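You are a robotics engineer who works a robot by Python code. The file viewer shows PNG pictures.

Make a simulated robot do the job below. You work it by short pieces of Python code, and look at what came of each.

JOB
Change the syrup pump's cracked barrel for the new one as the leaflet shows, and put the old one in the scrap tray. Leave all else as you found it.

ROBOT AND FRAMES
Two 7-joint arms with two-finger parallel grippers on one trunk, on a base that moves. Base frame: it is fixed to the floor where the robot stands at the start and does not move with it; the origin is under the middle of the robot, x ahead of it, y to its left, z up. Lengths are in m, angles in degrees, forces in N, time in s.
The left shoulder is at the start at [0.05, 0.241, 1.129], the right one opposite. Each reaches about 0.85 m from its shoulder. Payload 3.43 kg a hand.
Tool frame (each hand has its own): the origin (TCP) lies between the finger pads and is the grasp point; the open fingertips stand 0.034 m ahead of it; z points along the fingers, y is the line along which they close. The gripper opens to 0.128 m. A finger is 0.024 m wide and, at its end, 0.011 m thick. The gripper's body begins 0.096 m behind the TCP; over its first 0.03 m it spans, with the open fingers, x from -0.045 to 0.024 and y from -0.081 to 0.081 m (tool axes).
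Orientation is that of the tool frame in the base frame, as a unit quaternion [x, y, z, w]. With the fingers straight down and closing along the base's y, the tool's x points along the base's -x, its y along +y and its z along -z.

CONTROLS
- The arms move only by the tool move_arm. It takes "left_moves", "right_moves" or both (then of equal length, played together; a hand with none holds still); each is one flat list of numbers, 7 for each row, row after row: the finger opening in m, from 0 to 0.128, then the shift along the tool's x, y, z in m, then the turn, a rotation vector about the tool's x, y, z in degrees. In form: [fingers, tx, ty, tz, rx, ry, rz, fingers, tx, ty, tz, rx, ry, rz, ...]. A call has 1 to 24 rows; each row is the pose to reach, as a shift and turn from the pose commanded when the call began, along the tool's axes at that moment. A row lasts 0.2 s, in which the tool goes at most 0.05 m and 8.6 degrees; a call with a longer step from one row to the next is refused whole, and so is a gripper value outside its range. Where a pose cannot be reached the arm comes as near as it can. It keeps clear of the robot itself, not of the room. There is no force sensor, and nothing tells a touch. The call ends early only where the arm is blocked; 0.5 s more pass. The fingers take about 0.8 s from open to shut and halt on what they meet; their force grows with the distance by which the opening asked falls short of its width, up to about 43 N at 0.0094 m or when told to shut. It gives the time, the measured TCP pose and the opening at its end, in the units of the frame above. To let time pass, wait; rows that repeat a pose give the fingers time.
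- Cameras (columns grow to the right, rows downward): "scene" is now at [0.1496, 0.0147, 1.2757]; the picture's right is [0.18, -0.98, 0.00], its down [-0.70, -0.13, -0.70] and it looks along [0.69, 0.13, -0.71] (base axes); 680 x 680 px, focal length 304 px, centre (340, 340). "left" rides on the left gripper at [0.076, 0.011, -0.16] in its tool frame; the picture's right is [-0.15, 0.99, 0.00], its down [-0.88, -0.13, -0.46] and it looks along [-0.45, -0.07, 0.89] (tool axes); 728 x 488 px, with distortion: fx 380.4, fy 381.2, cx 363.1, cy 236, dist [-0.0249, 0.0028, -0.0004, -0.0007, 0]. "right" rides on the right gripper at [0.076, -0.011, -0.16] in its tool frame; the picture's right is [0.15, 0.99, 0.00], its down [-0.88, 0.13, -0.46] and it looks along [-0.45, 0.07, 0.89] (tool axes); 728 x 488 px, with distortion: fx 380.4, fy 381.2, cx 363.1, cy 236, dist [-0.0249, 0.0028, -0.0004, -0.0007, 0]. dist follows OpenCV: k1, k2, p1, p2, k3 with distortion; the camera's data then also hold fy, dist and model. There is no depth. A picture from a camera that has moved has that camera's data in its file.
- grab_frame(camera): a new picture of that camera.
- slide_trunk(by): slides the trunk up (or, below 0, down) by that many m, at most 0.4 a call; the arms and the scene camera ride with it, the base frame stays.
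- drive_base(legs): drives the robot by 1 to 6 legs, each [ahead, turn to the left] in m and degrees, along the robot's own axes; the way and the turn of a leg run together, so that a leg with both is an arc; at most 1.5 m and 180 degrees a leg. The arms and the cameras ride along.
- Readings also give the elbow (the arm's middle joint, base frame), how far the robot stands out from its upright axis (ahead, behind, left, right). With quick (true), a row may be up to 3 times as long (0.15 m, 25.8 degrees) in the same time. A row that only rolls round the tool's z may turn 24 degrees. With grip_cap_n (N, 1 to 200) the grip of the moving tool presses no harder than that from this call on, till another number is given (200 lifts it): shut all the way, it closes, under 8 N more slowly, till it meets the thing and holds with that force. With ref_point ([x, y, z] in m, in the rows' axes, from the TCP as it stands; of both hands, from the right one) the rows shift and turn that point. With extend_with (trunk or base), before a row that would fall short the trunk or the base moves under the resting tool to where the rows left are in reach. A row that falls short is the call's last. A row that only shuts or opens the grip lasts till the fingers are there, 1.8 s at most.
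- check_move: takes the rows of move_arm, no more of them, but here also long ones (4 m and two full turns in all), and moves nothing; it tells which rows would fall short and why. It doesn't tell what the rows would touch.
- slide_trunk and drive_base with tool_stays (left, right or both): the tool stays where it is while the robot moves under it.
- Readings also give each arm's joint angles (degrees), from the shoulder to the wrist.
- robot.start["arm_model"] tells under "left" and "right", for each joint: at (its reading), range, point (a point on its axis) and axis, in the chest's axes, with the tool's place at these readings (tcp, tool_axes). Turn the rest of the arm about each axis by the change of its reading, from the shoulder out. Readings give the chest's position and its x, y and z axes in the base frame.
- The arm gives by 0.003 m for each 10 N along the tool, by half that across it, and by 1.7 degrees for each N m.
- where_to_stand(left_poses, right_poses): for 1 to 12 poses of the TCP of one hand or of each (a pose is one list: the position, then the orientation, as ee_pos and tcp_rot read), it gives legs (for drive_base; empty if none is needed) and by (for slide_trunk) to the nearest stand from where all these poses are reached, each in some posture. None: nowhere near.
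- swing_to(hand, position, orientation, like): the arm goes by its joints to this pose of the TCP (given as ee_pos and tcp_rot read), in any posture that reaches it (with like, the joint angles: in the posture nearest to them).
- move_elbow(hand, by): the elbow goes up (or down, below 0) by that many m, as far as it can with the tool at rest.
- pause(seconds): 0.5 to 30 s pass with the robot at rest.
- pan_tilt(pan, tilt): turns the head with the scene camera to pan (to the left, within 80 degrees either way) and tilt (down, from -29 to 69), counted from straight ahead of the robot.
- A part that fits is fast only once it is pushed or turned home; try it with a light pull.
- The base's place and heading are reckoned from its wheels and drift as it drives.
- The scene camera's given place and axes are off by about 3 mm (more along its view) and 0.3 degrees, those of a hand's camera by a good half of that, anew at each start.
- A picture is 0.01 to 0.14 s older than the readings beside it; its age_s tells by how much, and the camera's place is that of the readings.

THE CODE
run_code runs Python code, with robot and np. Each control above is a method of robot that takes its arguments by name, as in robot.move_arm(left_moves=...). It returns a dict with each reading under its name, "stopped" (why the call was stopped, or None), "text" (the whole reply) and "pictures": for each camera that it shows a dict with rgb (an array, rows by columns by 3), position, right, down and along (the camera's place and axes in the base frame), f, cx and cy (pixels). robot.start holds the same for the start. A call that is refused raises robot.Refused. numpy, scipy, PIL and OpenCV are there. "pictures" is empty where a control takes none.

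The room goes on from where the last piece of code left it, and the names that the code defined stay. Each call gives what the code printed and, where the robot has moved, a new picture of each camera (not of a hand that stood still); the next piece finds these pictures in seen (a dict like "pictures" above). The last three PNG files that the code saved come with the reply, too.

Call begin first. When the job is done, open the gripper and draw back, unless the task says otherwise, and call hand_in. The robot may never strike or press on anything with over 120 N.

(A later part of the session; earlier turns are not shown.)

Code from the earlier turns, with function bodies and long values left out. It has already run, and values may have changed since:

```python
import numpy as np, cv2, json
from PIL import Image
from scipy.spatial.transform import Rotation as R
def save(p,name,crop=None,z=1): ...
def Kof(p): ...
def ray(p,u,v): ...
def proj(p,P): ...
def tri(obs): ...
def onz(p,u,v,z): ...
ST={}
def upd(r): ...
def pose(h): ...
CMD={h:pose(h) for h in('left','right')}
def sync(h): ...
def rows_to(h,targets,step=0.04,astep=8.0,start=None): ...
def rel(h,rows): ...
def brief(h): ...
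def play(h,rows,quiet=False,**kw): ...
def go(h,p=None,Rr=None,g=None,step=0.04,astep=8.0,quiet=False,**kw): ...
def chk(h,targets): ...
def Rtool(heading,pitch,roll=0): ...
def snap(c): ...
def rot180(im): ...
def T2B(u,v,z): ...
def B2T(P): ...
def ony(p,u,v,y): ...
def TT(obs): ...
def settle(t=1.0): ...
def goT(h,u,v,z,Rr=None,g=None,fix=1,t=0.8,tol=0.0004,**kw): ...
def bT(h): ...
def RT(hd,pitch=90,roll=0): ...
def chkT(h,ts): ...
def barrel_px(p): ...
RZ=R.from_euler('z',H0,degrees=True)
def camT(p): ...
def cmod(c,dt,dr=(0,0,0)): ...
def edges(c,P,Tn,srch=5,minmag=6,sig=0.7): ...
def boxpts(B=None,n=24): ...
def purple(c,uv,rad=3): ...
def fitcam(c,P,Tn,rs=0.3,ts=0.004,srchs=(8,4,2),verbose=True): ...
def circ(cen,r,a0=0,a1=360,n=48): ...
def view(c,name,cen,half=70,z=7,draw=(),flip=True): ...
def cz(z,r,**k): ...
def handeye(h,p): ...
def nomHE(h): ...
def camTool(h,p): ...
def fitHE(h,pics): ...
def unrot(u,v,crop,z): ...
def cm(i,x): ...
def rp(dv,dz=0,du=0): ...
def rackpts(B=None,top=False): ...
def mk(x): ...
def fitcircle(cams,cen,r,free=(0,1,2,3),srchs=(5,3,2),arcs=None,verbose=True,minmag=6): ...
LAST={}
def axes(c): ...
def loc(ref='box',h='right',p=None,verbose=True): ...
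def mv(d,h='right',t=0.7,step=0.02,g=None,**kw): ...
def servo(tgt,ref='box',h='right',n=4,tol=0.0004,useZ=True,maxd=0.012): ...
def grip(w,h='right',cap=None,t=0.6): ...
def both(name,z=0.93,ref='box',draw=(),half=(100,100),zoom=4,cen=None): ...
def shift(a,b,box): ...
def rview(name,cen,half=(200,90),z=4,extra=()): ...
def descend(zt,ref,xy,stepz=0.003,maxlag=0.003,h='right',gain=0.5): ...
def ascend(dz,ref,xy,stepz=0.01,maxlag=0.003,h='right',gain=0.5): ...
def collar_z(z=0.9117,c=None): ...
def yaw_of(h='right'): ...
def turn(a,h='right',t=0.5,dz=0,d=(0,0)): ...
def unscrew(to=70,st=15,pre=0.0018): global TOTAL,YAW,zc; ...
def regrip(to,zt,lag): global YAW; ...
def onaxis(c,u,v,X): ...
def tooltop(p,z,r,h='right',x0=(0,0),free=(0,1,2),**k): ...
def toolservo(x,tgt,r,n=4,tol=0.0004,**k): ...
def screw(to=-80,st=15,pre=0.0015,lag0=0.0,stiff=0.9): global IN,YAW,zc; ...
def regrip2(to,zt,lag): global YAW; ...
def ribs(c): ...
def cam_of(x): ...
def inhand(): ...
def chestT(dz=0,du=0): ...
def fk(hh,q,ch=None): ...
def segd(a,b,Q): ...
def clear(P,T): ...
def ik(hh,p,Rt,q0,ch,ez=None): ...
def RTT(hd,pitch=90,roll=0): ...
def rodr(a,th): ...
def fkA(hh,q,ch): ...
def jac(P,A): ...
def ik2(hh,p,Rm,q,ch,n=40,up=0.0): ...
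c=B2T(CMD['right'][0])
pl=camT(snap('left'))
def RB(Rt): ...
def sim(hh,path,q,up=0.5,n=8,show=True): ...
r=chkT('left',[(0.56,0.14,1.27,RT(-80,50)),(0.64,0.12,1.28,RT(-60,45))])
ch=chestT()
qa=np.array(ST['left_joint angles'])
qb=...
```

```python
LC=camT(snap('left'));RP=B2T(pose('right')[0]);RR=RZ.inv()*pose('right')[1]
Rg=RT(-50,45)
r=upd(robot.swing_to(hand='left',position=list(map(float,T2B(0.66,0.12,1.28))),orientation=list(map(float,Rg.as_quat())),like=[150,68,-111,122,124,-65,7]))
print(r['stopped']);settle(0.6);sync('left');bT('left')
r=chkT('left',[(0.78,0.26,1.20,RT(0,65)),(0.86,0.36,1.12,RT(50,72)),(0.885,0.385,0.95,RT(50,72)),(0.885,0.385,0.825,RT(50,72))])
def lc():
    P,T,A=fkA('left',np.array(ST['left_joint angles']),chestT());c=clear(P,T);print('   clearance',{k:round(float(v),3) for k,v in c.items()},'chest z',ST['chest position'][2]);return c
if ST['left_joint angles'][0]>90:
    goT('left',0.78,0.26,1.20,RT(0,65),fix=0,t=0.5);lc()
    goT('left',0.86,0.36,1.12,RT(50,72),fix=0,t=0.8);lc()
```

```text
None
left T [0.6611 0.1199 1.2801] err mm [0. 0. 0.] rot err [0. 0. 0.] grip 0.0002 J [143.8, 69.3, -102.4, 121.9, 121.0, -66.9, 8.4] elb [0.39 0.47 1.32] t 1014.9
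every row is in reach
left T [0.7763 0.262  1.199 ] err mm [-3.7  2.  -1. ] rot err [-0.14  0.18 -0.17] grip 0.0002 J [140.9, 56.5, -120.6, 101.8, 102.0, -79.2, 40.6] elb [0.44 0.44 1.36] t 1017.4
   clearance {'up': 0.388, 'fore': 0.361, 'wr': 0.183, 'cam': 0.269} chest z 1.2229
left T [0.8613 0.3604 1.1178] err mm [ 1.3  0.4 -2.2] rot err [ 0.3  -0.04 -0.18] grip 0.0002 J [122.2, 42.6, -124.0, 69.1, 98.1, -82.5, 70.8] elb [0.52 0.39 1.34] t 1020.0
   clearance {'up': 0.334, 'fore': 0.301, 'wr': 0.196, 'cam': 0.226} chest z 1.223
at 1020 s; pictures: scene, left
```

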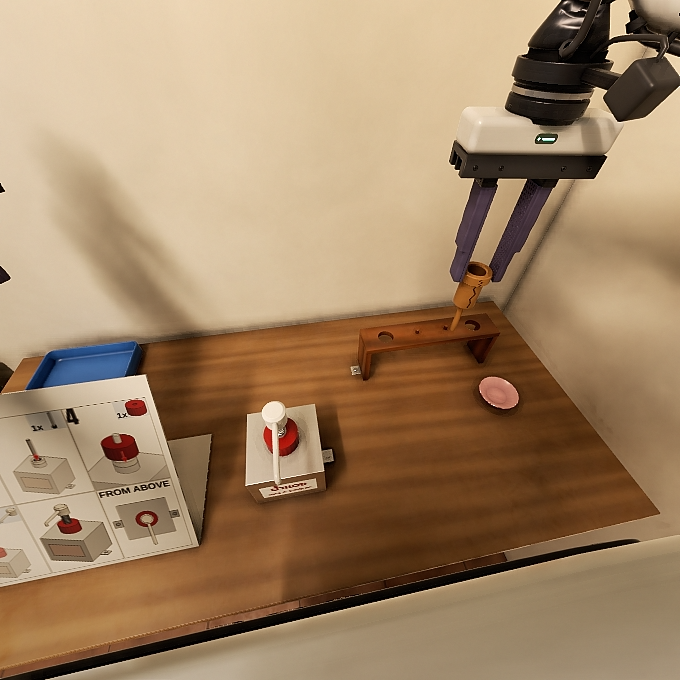

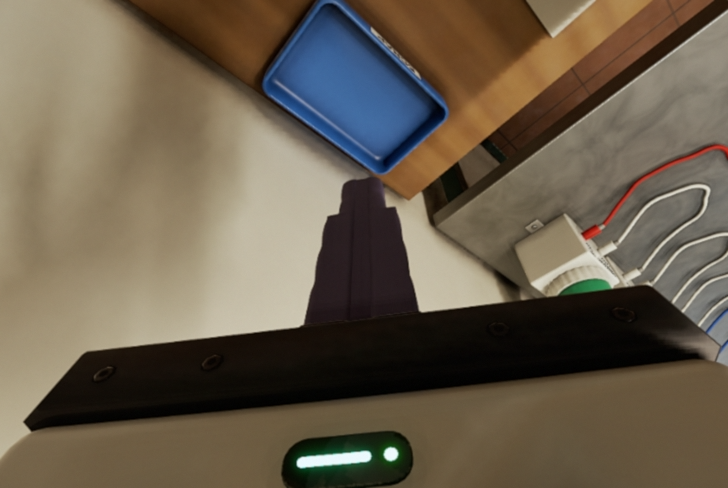

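```python
TL1=camT(snap('left'))
upd(robot.pan_tilt(pan=42,tilt=32))
r=upd(robot.move_elbow(hand='left',by=0.05));print(r['stopped'],ST['left_joint angles']);settle(0.5);lc()
for u,v,z in [(0.875,0.375,1.04),(0.885,0.385,0.97),(0.885,0.385,0.92)]:
    goT('left',u,v,z,RT(50,72),fix=0,t=0.6,step=0.025);c=lc()
    if c['fore']<0.11: break
TL2=camT(snap('left'))
```

```text
None [131.9, 34.9, -146.5, 69.1, 114.8, -71.6, 67.6]
   clearance {'up': 0.366, 'fore': 0.319, 'wr': 0.197, 'cam': 0.228} chest z 1.2247
left T [0.8753 0.3763 1.0416] err mm [0.3 1.3 1.6] rot err [ 0.3  -0.04 -0.18] grip 0.0002 J [117.1, 41.0, -132.8, 67.4, 100.8, -70.3, 70.7] elb [0.54 0.38 1.32] t 1025.0
   clearance {'up': 0.312, 'fore': 0.249, 'wr': 0.191, 'cam': 0.171} chest z 1.2251
left T [0.8862 0.3867 0.9692] err mm [ 1.2  1.7 -0.8] rot err [ 0.3  -0.04 -0.18] grip 0.0002 J [103.5, 42.1, -123.1, 62.2, 92.7, -67.2, 70.4] elb [0.55 0.38 1.27] t 1026.6
   clearance {'up': 0.256, 'fore': 0.188, 'wr': 0.188, 'cam': 0.139} chest z 1.2229
left T [0.8845 0.3876 0.9178] err mm [-0.5  2.6 -2.2] rot err [ 0.3  -0.04 -0.18] grip 0.0002 J [97.2, 41.5, -122.6, 60.5, 90.7, -62.2, 71.9] elb [0.56 0.38 1.24] t 1027.9
   clearance {'up': 0.231, 'fore': 0.148, 'wr': 0.175, 'cam': 0.127} chest z 1.2229
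at 1028 s; pictures: scene, left
```

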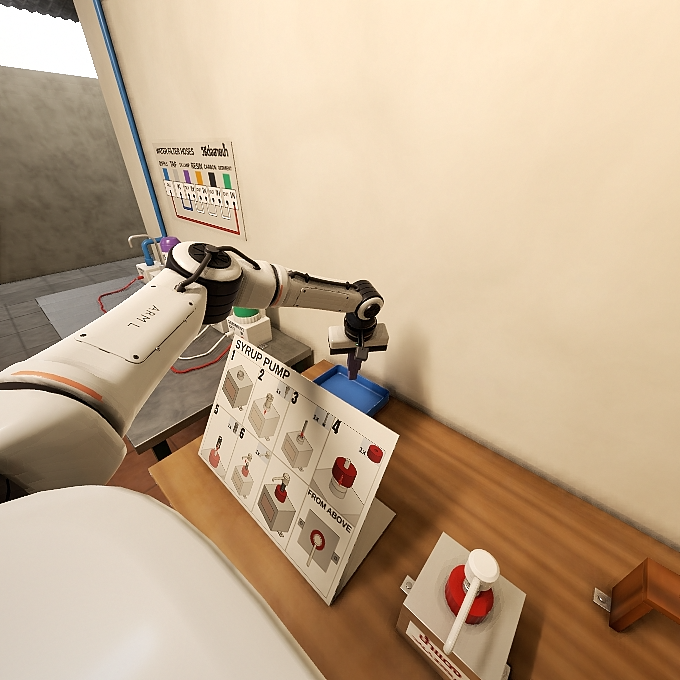

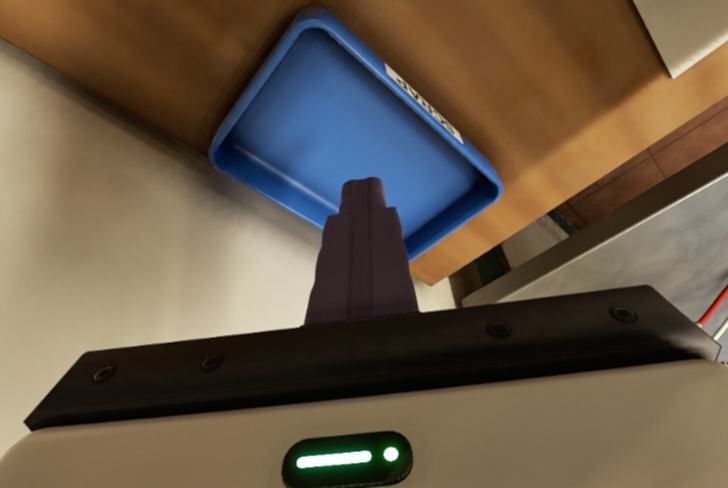

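```python
print('back-right',tri([(TL1,262,88),(TL2,208,157)]),'front-left',tri([(TL1,448,112),(TL2,502,188)]))
for c_,pts in((TL2,[(312,5),(208,157),(502,188),(440,136),(270,198)]),(TL1,[(380,175),(262,88),(448,112)])):
    print([np.round(onz(c_,*p,0.815),3).tolist() for p in pts])
print('table corner',tri([(TL1,410,199),(TL2,430,286)]),'foot',tri([(TL1,552,37),(TL2,672,78)]))
goT('left',0.86,0.36,1.12,RT(50,72),fix=0,t=0.5,step=0.03);lc()
goT('left',0.78,0.24,1.20,RT(0,65),fix=0,t=0.5);lc()
upd(robot.pan_tilt(pan=0,tilt=40))
ch=chestT()
G=np.array([0.74,-0.12,1.095]);RL=RTT(-40,18,180);zL=RL.apply([0,0,1])
pre=G-0.12*zL
for sgn in (1,-1):
    print('roll',sgn)
    path=[((0.78,0.24,1.20),RTT(0,65,0)),((0.76,0.15,1.21),RTT(-15,50,sgn*90)),((0.70,0.03,1.19),RTT(-35,28,sgn*170)),(pre,RL),(G-0.02*zL,RL)]
    sim('left',path,np.array(ST['left_joint angles']),up=0,n=4)
```

```text
back-right (array([0.98392648, 0.32952529, 0.80304089]), [0.001, 0.001]) front-left (array([0.85846944, 0.52329343, 0.80357117]), [0.0004, 0.0004])
[[0.851, 0.325, 0.815], [0.975, 0.327, 0.815], [0.855, 0.513, 0.815], [0.858, 0.44, 0.815], [0.979, 0.38, 0.815]]
[[0.98, 0.518, 0.815], [0.978, 0.329, 0.815], [0.857, 0.517, 0.815]]
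table corner (array([1.00260937, 0.60923188, 0.77611417]), [0.0017, 0.0017]) foot (array([0.72073003, 0.55717387, 0.77834343]), [0.0, 0.0])
left T [0.8598 0.3614 1.1194] err mm [-0.2  1.4 -0.6] rot err [ 0.3  -0.04 -0.18] grip 0.0002 J [118.9, 44.2, -117.5, 69.1, 93.9, -85.5, 71.0] elb [0.53 0.39 1.33] t 1030.3
   clearance {'up': 0.323, 'fore': 0.295, 'wr': 0.195, 'cam': 0.227} chest z 1.2235
left T [0.7793 0.2387 1.1958] err mm [-0.7 -1.3 -4.2] rot err [-0.09 -0.06 -0.16] grip 0.0002 J [131.9, 56.1, -109.1, 102.7, 98.2, -83.2, 44.8] elb [0.46 0.44 1.35] t 1032.6
   clearance {'up': 0.369, 'fore': 0.352, 'wr': 0.181, 'cam': 0.267} chest z 1.2233
roll 1
[0.78 0.24 1.2 ] [ 132.   56. -109.  102.   98.  -84.   44.] e 0.0 elb [0.46 0.43 1.35] cl [0.37, 0.354, 0.186, 0.27]
[0.77  0.195 1.205] [ 133.   56. -107.  114.   91.  -78.    6.] e 0.0 elb [0.46 0.44 1.35] cl [0.371, 0.353, 0.185, 0.267]
[0.76 0.15 1.21] [ 132.   58. -105.  119.   90.  -70.  -41.] e 0.0 elb [0.46 0.44 1.34] cl [0.369, 0.35, 0.184, 0.288]
[0.73 0.09 1.2 ] [ 131.   58. -106.  136.   70.  -61.  -64.] e 0.0 elb [0.46 0.44 1.34] cl [0.367, 0.32, 0.171, 0.291]
[0.7  0.03 1.19] [ 130.   58. -111.  141.   54.  -47.  -96.] e 0.0178 elb [0.46 0.44 1.33] cl [0.362, 0.295, 0.187, 0.297]
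[0.688 0.011 1.176] [ 125.   55. -111.  141.   42.  -49.  -90.] e 0.0506 elb [0.48 0.43 1.33] cl [0.348, 0.277, 0.188, 0.287]
[ 0.676 -0.008  1.161] [ 121.   52. -111.  141.   31.  -53.  -84.] e 0.0774 elb [0.5  0.42 1.32] cl [0.331, 0.257, 0.183, 0.273]
[ 0.664 -0.027  1.147] [ 115.   48. -112.  141.   20.  -58.  -81.] e 0.0954 elb [0.52 0.41 1.31] cl [0.31, 0.236, 0.175, 0.257]
[ 0.653 -0.047  1.132] [ 110.   43. -114.  141.   10.  -64.  -79.] e 0.1018 elb [0.54 0.38 1.3 ] cl [0.286, 0.22, 0.168, 0.242]
[ 0.671 -0.062  1.124] [ 108.   37. -113.  141.    9.  -63.  -78.] e 0.0503 elb [0.56 0.36 1.29] cl [0.274, 0.22, 0.181, 0.246]
[ 0.689 -0.077  1.117] [ 106.   34. -113.  141.    8.  -62.  -77.] e 0.0039 elb [0.58 0.34 1.29] cl [0.264, 0.219, 0.195, 0.25]
[ 0.725 -0.108  1.101] [ 103.   28. -113.  131.    7.  -58.  -77.] e 0.0 elb [0.59 0.32 1.28] cl [0.248, 0.193, 0.196, 0.248]
roll -1
[0.78 0.24 1.2 ] [ 132.   56. -109.  102.   98.  -84.   44.] e 0.0 elb [0.46 0.43 1.35] cl [0.37, 0.354, 0.186, 0.27]
[0.77  0.195 1.205] [ 133.   58. -108.  109.   99.  -76.   88.] e 0.0 elb [0.45 0.44 1.34] cl [0.372, 0.354, 0.185, 0.276]
[0.76 0.15 1.21] [ 135.   57. -108.  119.   91.  -68.  139.] e 0.0 elb [0.45 0.44 1.35] cl [0.377, 0.352, 0.184, 0.292]
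[0.73 0.09 1.2 ] [ 129.   61. -104.  130.   85.  -57.  169.] e 0.0385 elb [0.45 0.45 1.32] cl [0.361, 0.327, 0.171, 0.304]
[0.715 0.06  1.195] [109.  62. -85. 136.  72. -59. 169.] e 0.1229 elb [0.47 0.45 1.28] cl [0.313, 0.306, 0.174, 0.295]
[0.7  0.03 1.19] [ 71.  51. -48. 141.  56. -76. 169.] e 0.1751 elb [0.52 0.42 1.17] cl [0.203, 0.203, 0.182, 0.291]
[0.688 0.011 1.176] [  33.   -8.  -12.  141.   21. -112.  169.] e 0.0262 elb [0.5  0.14 0.98] cl [0.121, 0.121, 0.181, 0.279]
[ 0.676 -0.008  1.161] [  24.  -12.  -16.  141.   16. -110.  169.] e 0.0544 elb [0.45 0.12 0.96] cl [0.149, 0.149, 0.167, 0.251]
[ 0.664 -0.027  1.147] [  15.  -13.  -21.  141.   12. -102.  169.] e 0.0735 elb [0.41 0.11 0.94] cl [0.178, 0.178, 0.168, 0.233]
[ 0.653 -0.047  1.132] [  5. -12. -27. 141.   9. -92. 169.] e 0.0869 elb [0.36 0.12 0.92] cl [0.213, 0.202, 0.177, 0.224]
[ 0.671 -0.062  1.124] [  7. -13. -27. 141.   8. -88. 169.] e 0.0442 elb [0.37 0.11 0.93] cl [0.209, 0.201, 0.186, 0.238]
[ 0.689 -0.077  1.117] [  8. -14. -28. 141.   7. -84. 168.] e 0.0036 elb [0.37 0.11 0.93] cl [0.206, 0.201, 0.195, 0.25]
[ 0.725 -0.108  1.101] [ 10. -15. -28. 131.   6. -77. 168.] e 0.0 elb [0.38 0.1  0.93] cl [0.201, 0.19, 0.196, 0.248]
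at 1034 s; pictures: scene, left
```

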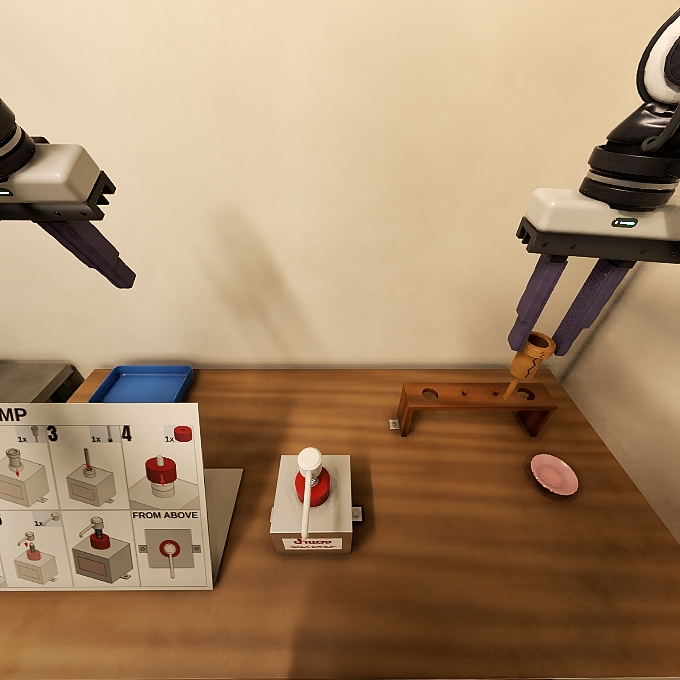

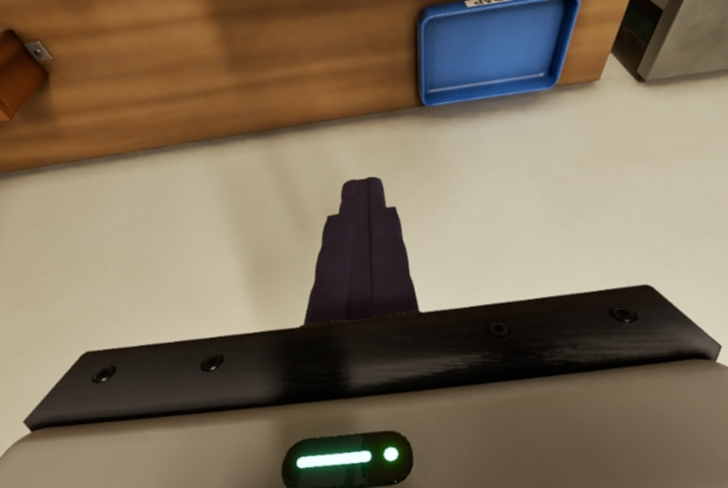

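```python
G=np.array([0.76,-0.15,1.10]);RL=RTT(-58,18,180);zL=RL.apply([0,0,1]);pre=G-0.10*zL
way=[((0.77,0.13,1.21),(-25,52,90)),((0.74,0.0,1.19),(-50,30,170)),(tuple(pre),(-58,18,180))]
sim('left',[((0.78,0.24,1.20),RTT(0,65,0))]+[(p,RTT(*a)) for p,a in way]+[(G-0.02*zL,RL)],np.array(ST['left_joint angles']),up=0,n=2)
r=chkT('left',[(*p,RT(*a)) for p,a in way]+[(*(G-0.02*zL),RT(-58,18,180))])
r2=chkT('right',[(G[0],G[1],G[2]+0.065,RT(-45))])
if 'every' in r['text'] and 'every' in r2['text']:
    for p,a in way:
        rr=goT('left',*p,RT(*a),g=0.056,fix=0,t=0.5,step=0.03);lc()
        if rr['stopped']:break
    settle(0.5)
```

```text
[0.78 0.24 1.2 ] [ 132.   56. -109.  102.   98.  -84.   44.] e 0.0 elb [0.46 0.43 1.35] cl [0.37, 0.354, 0.186, 0.27]
[0.775 0.185 1.205] [ 131.   57. -106.  112.   93.  -75.   -0.] e 0.0 elb [0.46 0.44 1.34] cl [0.368, 0.351, 0.187, 0.264]
[0.77 0.13 1.21] [ 128.   56. -102.  114.   96.  -68.  -54.] e 0.0 elb [0.47 0.43 1.34] cl [0.36, 0.347, 0.189, 0.293]
[0.755 0.065 1.2  ] [ 124.   57. -103.  127.   79.  -51.  -84.] e 0.0 elb [0.47 0.44 1.32] cl [0.347, 0.309, 0.189, 0.294]
[0.74 0.   1.19] [ 121.   55. -107.  127.   77.  -32. -132.] e 0.0 elb [0.49 0.43 1.32] cl [0.335, 0.272, 0.204, 0.295]
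[ 0.725 -0.035  1.16 ] [ 111.   53. -106.  131.   50.  -27. -119.] e 0.0 elb [0.51 0.42 1.29] cl [0.3, 0.226, 0.186, 0.262]
[ 0.71  -0.069  1.131] [  96.   50. -101.  132.   26.  -26. -112.] e 0.0 elb [0.53 0.41 1.24] cl [0.246, 0.182, 0.165, 0.233]
[ 0.73  -0.102  1.119] [  92.   42.  -99.  126.   23.  -27. -110.] e 0.0 elb [0.56 0.38 1.23] cl [0.22, 0.167, 0.165, 0.237]
[ 0.75  -0.134  1.106] [  90.   35.  -98.  119.   21.  -28. -110.] e 0.0 elb [0.58 0.35 1.22] cl [0.199, 0.153, 0.165, 0.246]
left hand would fall short: row 2, 3 (row 2: joint 3, 7 at its end (1 is at the shoulder); short by 0.004 m and 9.0 degrees; another posture of the arm reaches the last pose; with extend_with the robot looks for a place from which the rows are in reach)
every row is in reach
at 1034 s; pictures: scene
```

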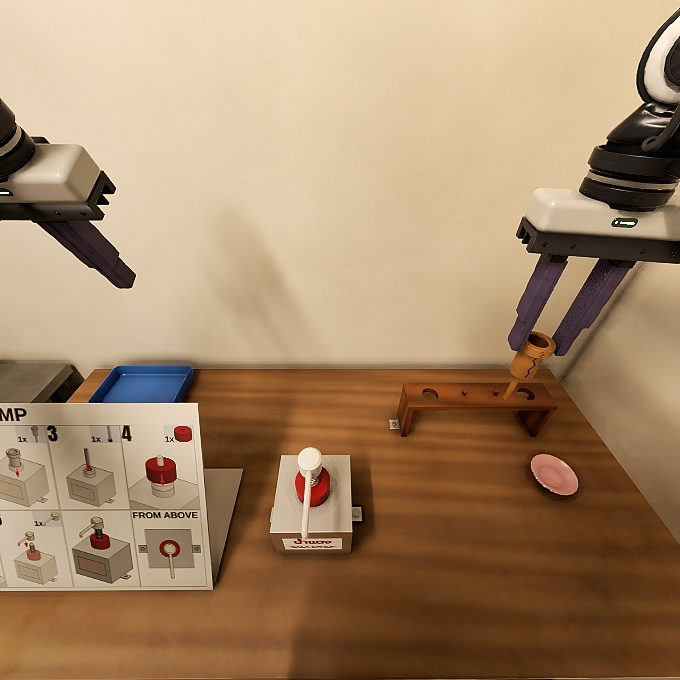

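```python
for p,a in way:
    r=chkT('left',[(*p,RT(*a))])
    if 'every' not in r['text']: break
    rr=goT('left',*p,RT(*a),g=0.056,fix=0,t=0.5,step=0.03);lc()
    if rr['stopped']:break
settle(0.5)
```

```text
every row is in reach
left T [0.7688 0.1302 1.2092] err mm [-1.2  0.2 -0.8] rot err [ 0.34 -0.06 -0.14] grip 0.0561 J [127.9, 55.5, -101.8, 114.0, 95.4, -68.1, -53.7] elb [0.47 0.43 1.34] t 1038.0
   clearance {'up': 0.359, 'fore': 0.347, 'wr': 0.189, 'cam': 0.294} chest z 1.2236
every row is in reach
left T [7.3970e-01 5.0000e-04 1.1907e+00] err mm [-0.3  0.5  0.7] rot err [ 0.17 -0.01  0.22] grip 0.0561 J [119.7, 54.6, -105.5, 127.1, 75.5, -33.5, -130.8] elb [0.49 0.43 1.32] t 1041.5
   clearance {'up': 0.332, 'fore': 0.274, 'wr': 0.205, 'cam': 0.297} chest z 1.2253
every row is in reach
left T [ 0.7088 -0.0712  1.1303] err mm [-0.8 -1.9 -0.6] rot err [0.01 0.23 0.4 ] grip 0.0561 J [92.9, 49.6, -97.9, 131.9, 27.2, -27.5, -114.2] elb [0.53 0.41 1.23] t 1043.2
   clearance {'up': 0.239, 'fore': 0.184, 'wr': 0.166, 'cam': 0.235} chest z 1.2253
at 1044 s; pictures: scene, left
```

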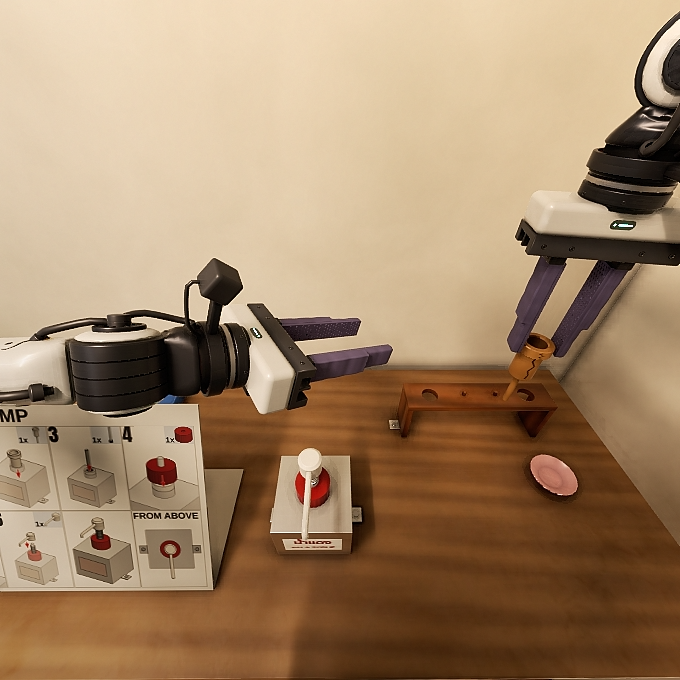

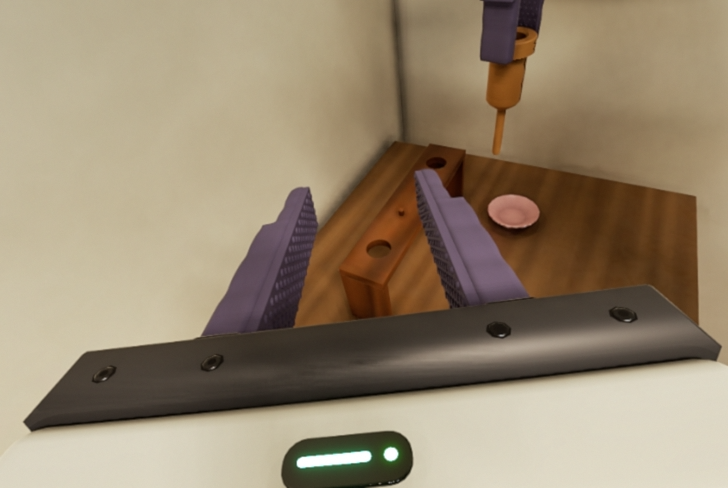

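```python
goT('right',0.775,-0.22,1.165,RT(-45),fix=0,t=0.5,step=0.025)
goT('right',G[0],G[1]+0.003,G[2]+0.065,RT(-50),fix=0,t=0.9,step=0.02)
cl=camT(snap('left'));cs=camT(snap('scene'));cr=camT(snap('right'))
rp_=B2T(pose('right')[0]);print(rp_)
def bar(p): return [circ([p[0],p[1],p[2]-0.0385],0.0195)[0],circ([p[0],p[1],p[2]-0.083],0.0145)[0],np.array([[p[0],p[1],p[2]-0.139]])]
a=view(cl,None,[rp_[0],rp_[1],rp_[2]-0.07],(110,130),4,bar(rp_),flip=False);b=view(cs,None,[rp_[0],rp_[1],rp_[2]-0.07],(55,65),8,bar(rp_),flip=False)
Image.fromarray(np.hstack([a,b])).save('a.png')
```

```text
right T [ 0.7761 -0.2195  1.1647] err mm [ 1.1  0.5 -0.3] rot err [-0.25 -0.07  0.28] grip 0.0385 J [114.5, 28.9, -96.1, 76.9, -70.5, 100.6, -87.0] elb [ 0.57 -0.42  1.34] t 1045.8
right T [ 0.7598 -0.1482  1.1653] err mm [-0.2 -1.2  0.3] rot err [-0.08  0.14  0.22] grip 0.0385 J [115.6, 20.4, -96.4, 76.4, -67.1, 98.3, -74.2] elb [ 0.58 -0.38  1.35] t 1047.9
[ 0.7598 -0.1482  1.1653]
at 1048 s; pictures: scene, right, a.png
```

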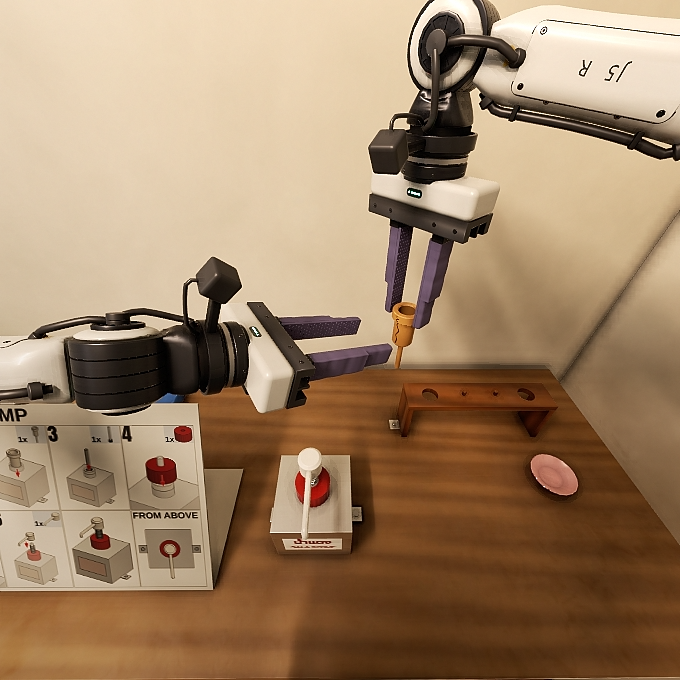

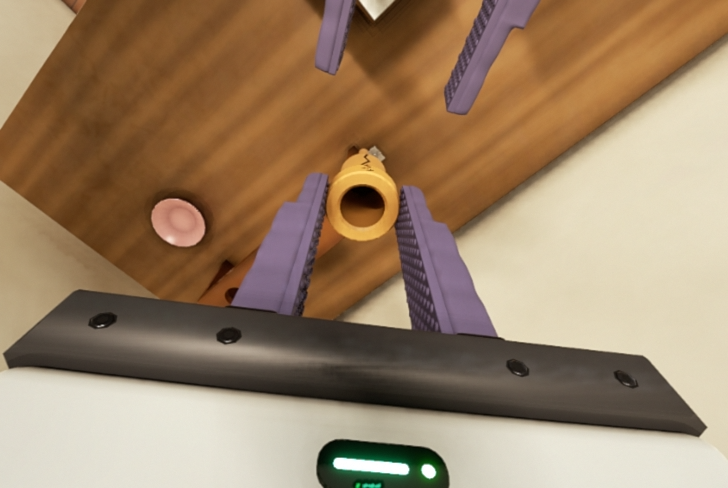

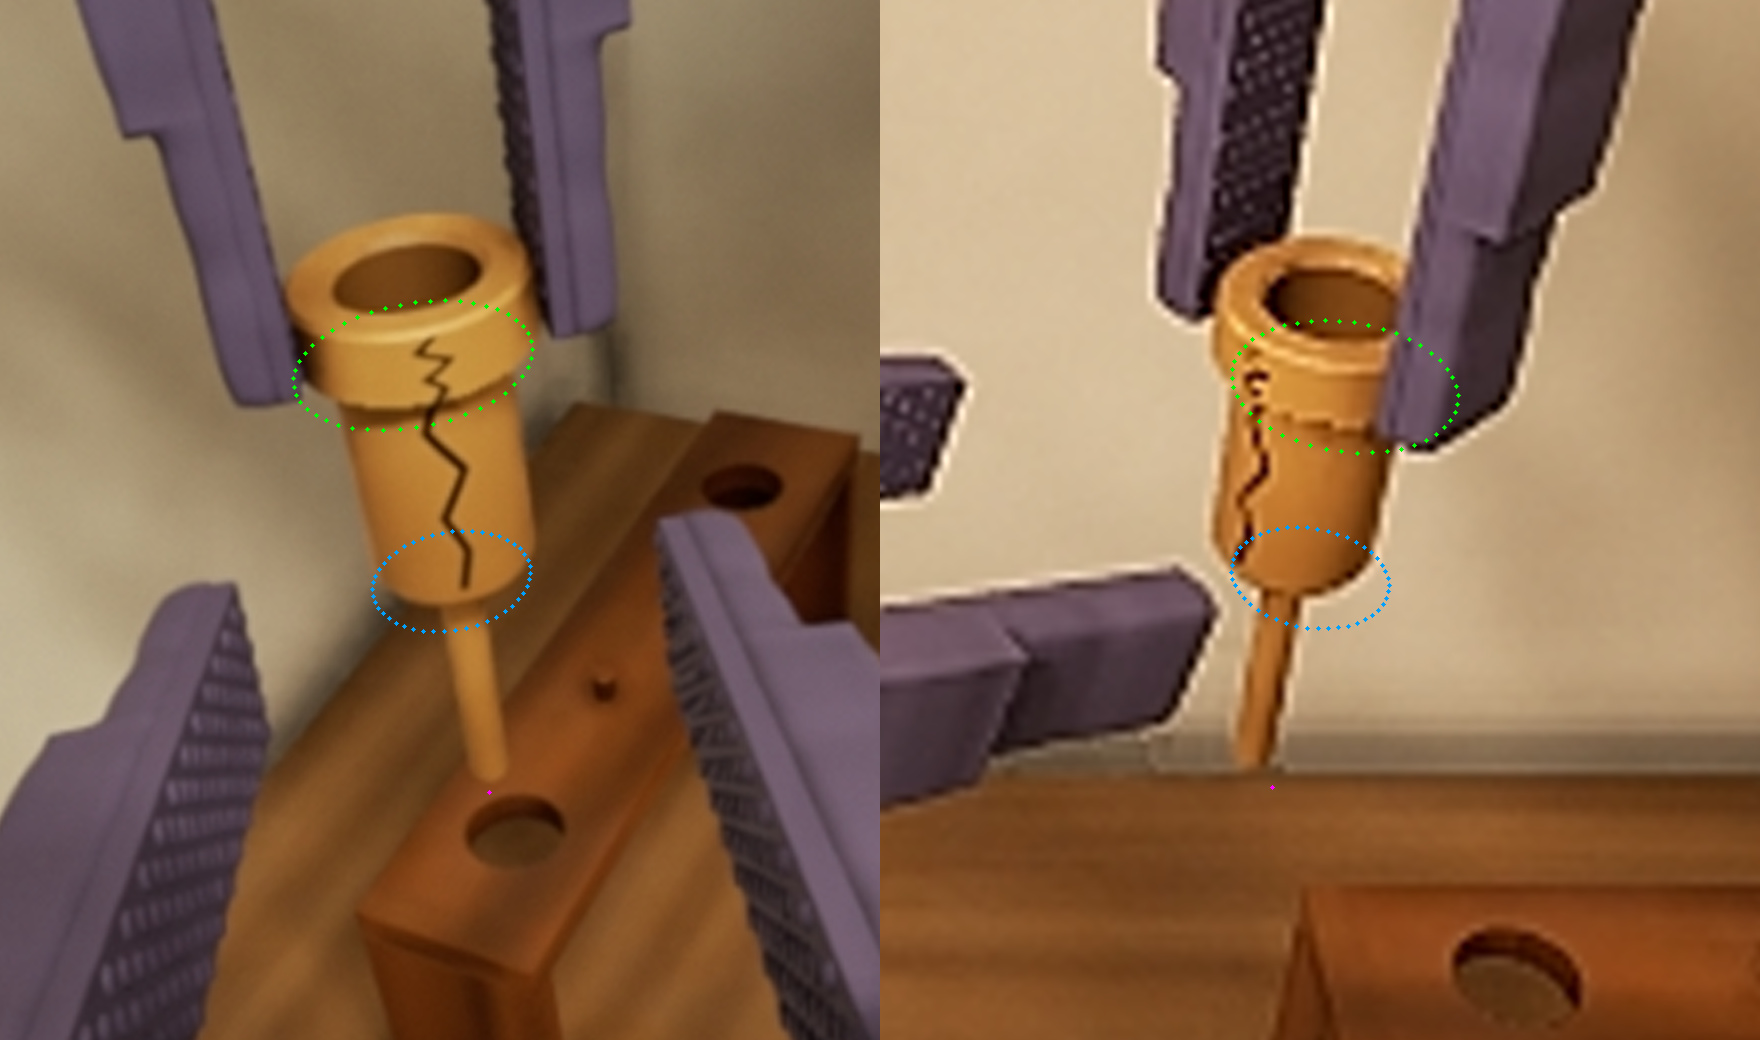

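```python
G2=np.array([0.7598,-0.1475,1.104])
for d in (0.06,0.021):
    p=G2-d*zL
    rr=goT('left',*p,RT(-58,18,180),fix=0,t=0.8,step=0.012);lc()
    if rr['stopped']:break
def look(name):
    global cl,cs,cr
    cl=camT(snap('left'));cs=camT(snap('scene'));cr=camT(snap('right'))
    a=view(cl,None,G2,(110,130),3,(),flip=False);b=view(cs,None,G2,(55,65),6,(),flip=False);c=view(cr,None,G2,(110,130),3,(),flip=False)
    Image.fromarray(np.hstack([a,b,c])).save(name)
look('a.png')
```

```text
left T [ 0.7282 -0.0979  1.1211] err mm [-1.4  1.2 -1.4] rot err [0.19 0.11 0.11] grip 0.0561 J [91.1, 43.2, -97.2, 126.2, 25.6, -27.9, -113.5] elb [0.56 0.39 1.23] t 1049.8
   clearance {'up': 0.218, 'fore': 0.169, 'wr': 0.165, 'cam': 0.236} chest z 1.2228
left T [ 0.7475 -0.1306  1.1112] err mm [-1.8 -0.1  0.7] rot err [ 0.23  0.09 -0.13] grip 0.0561 J [88.7, 35.6, -96.5, 119.0, 23.6, -28.3, -112.6] elb [0.58 0.35 1.22] t 1051.7
   clearance {'up': 0.196, 'fore': 0.155, 'wr': 0.167, 'cam': 0.247} chest z 1.2228
at 1052 s; pictures: scene, left, a.png
```

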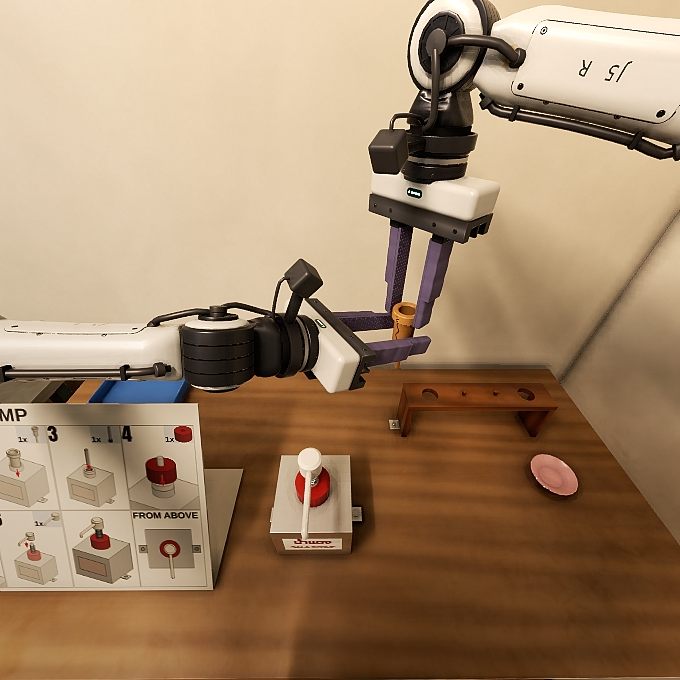

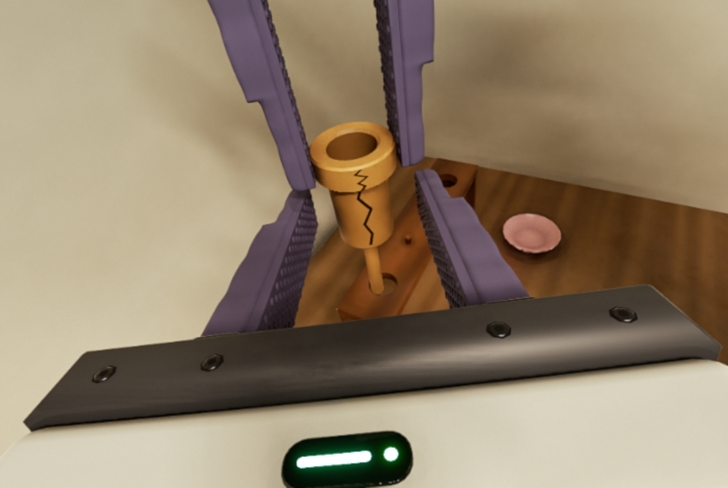

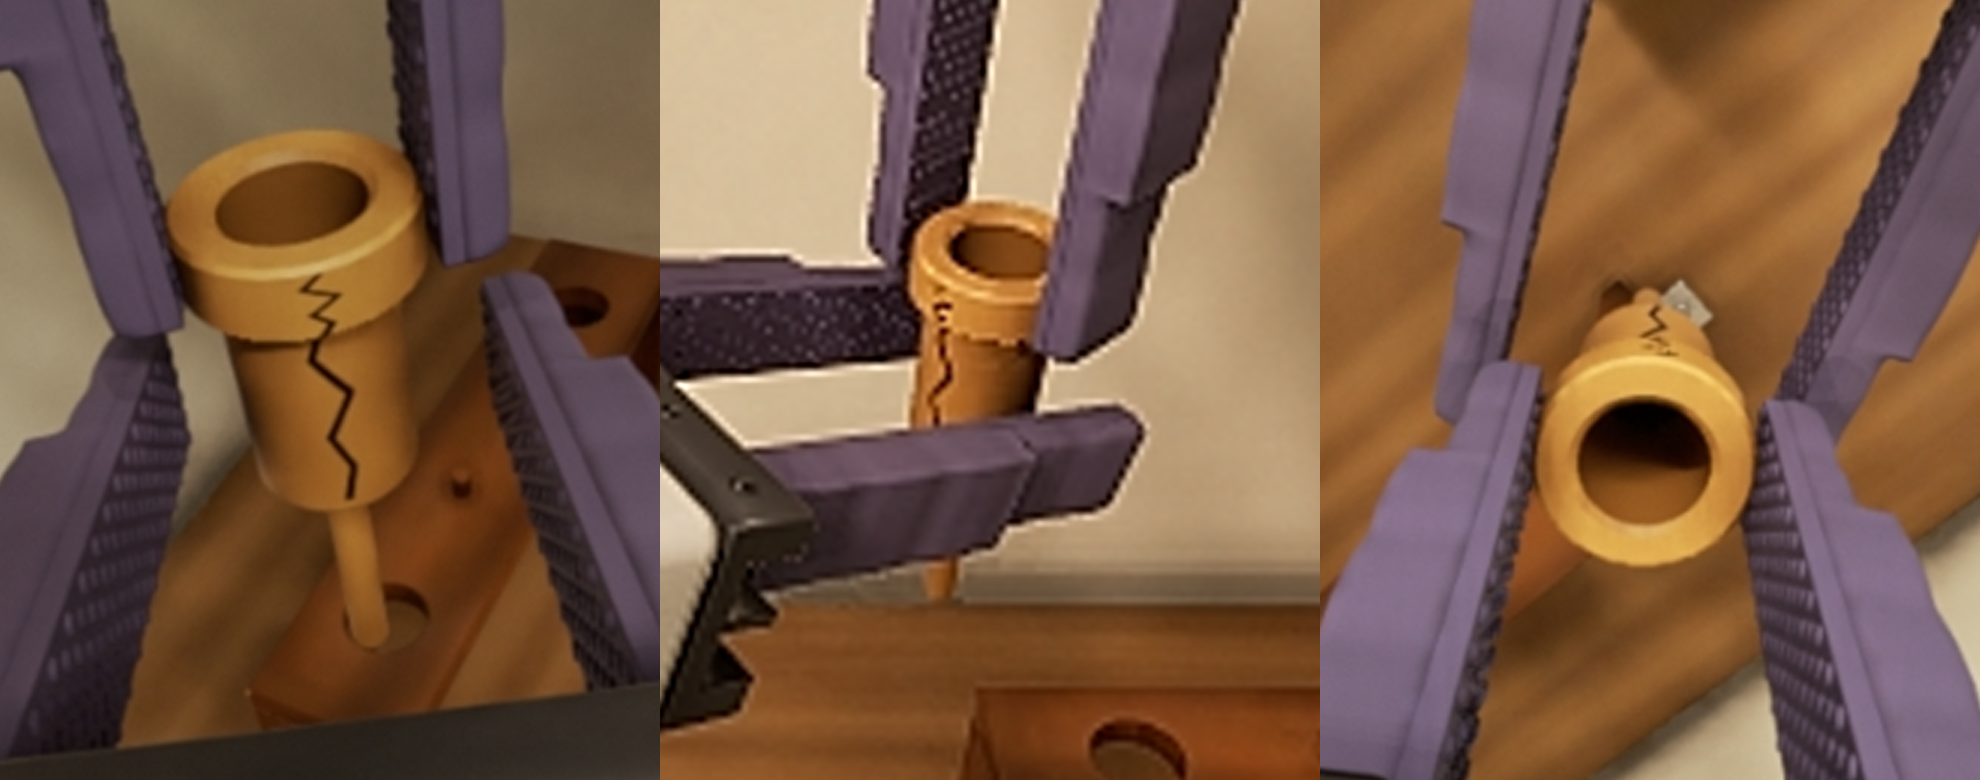

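```python
mv([0.0012,0.0003,0],h='left',t=0.6)
grip(0.0,h='left',cap=22,t=1.0)
look('a.png')
w=ST['left_grip_width']
if 0.025<w<0.033:
    grip(0.062,h='right',t=0.7)
    cl0=snap('left')
    print('left',ST['left_grip_width'])
    mv([0,0,0.02],h='right',step=0.01,t=0.5)
    look('b.png')
```

```text
grip 0.0288
 grip 0.0616
left 0.0288
at 1058 s; pictures: scene, right, left, a.png, b.png
```

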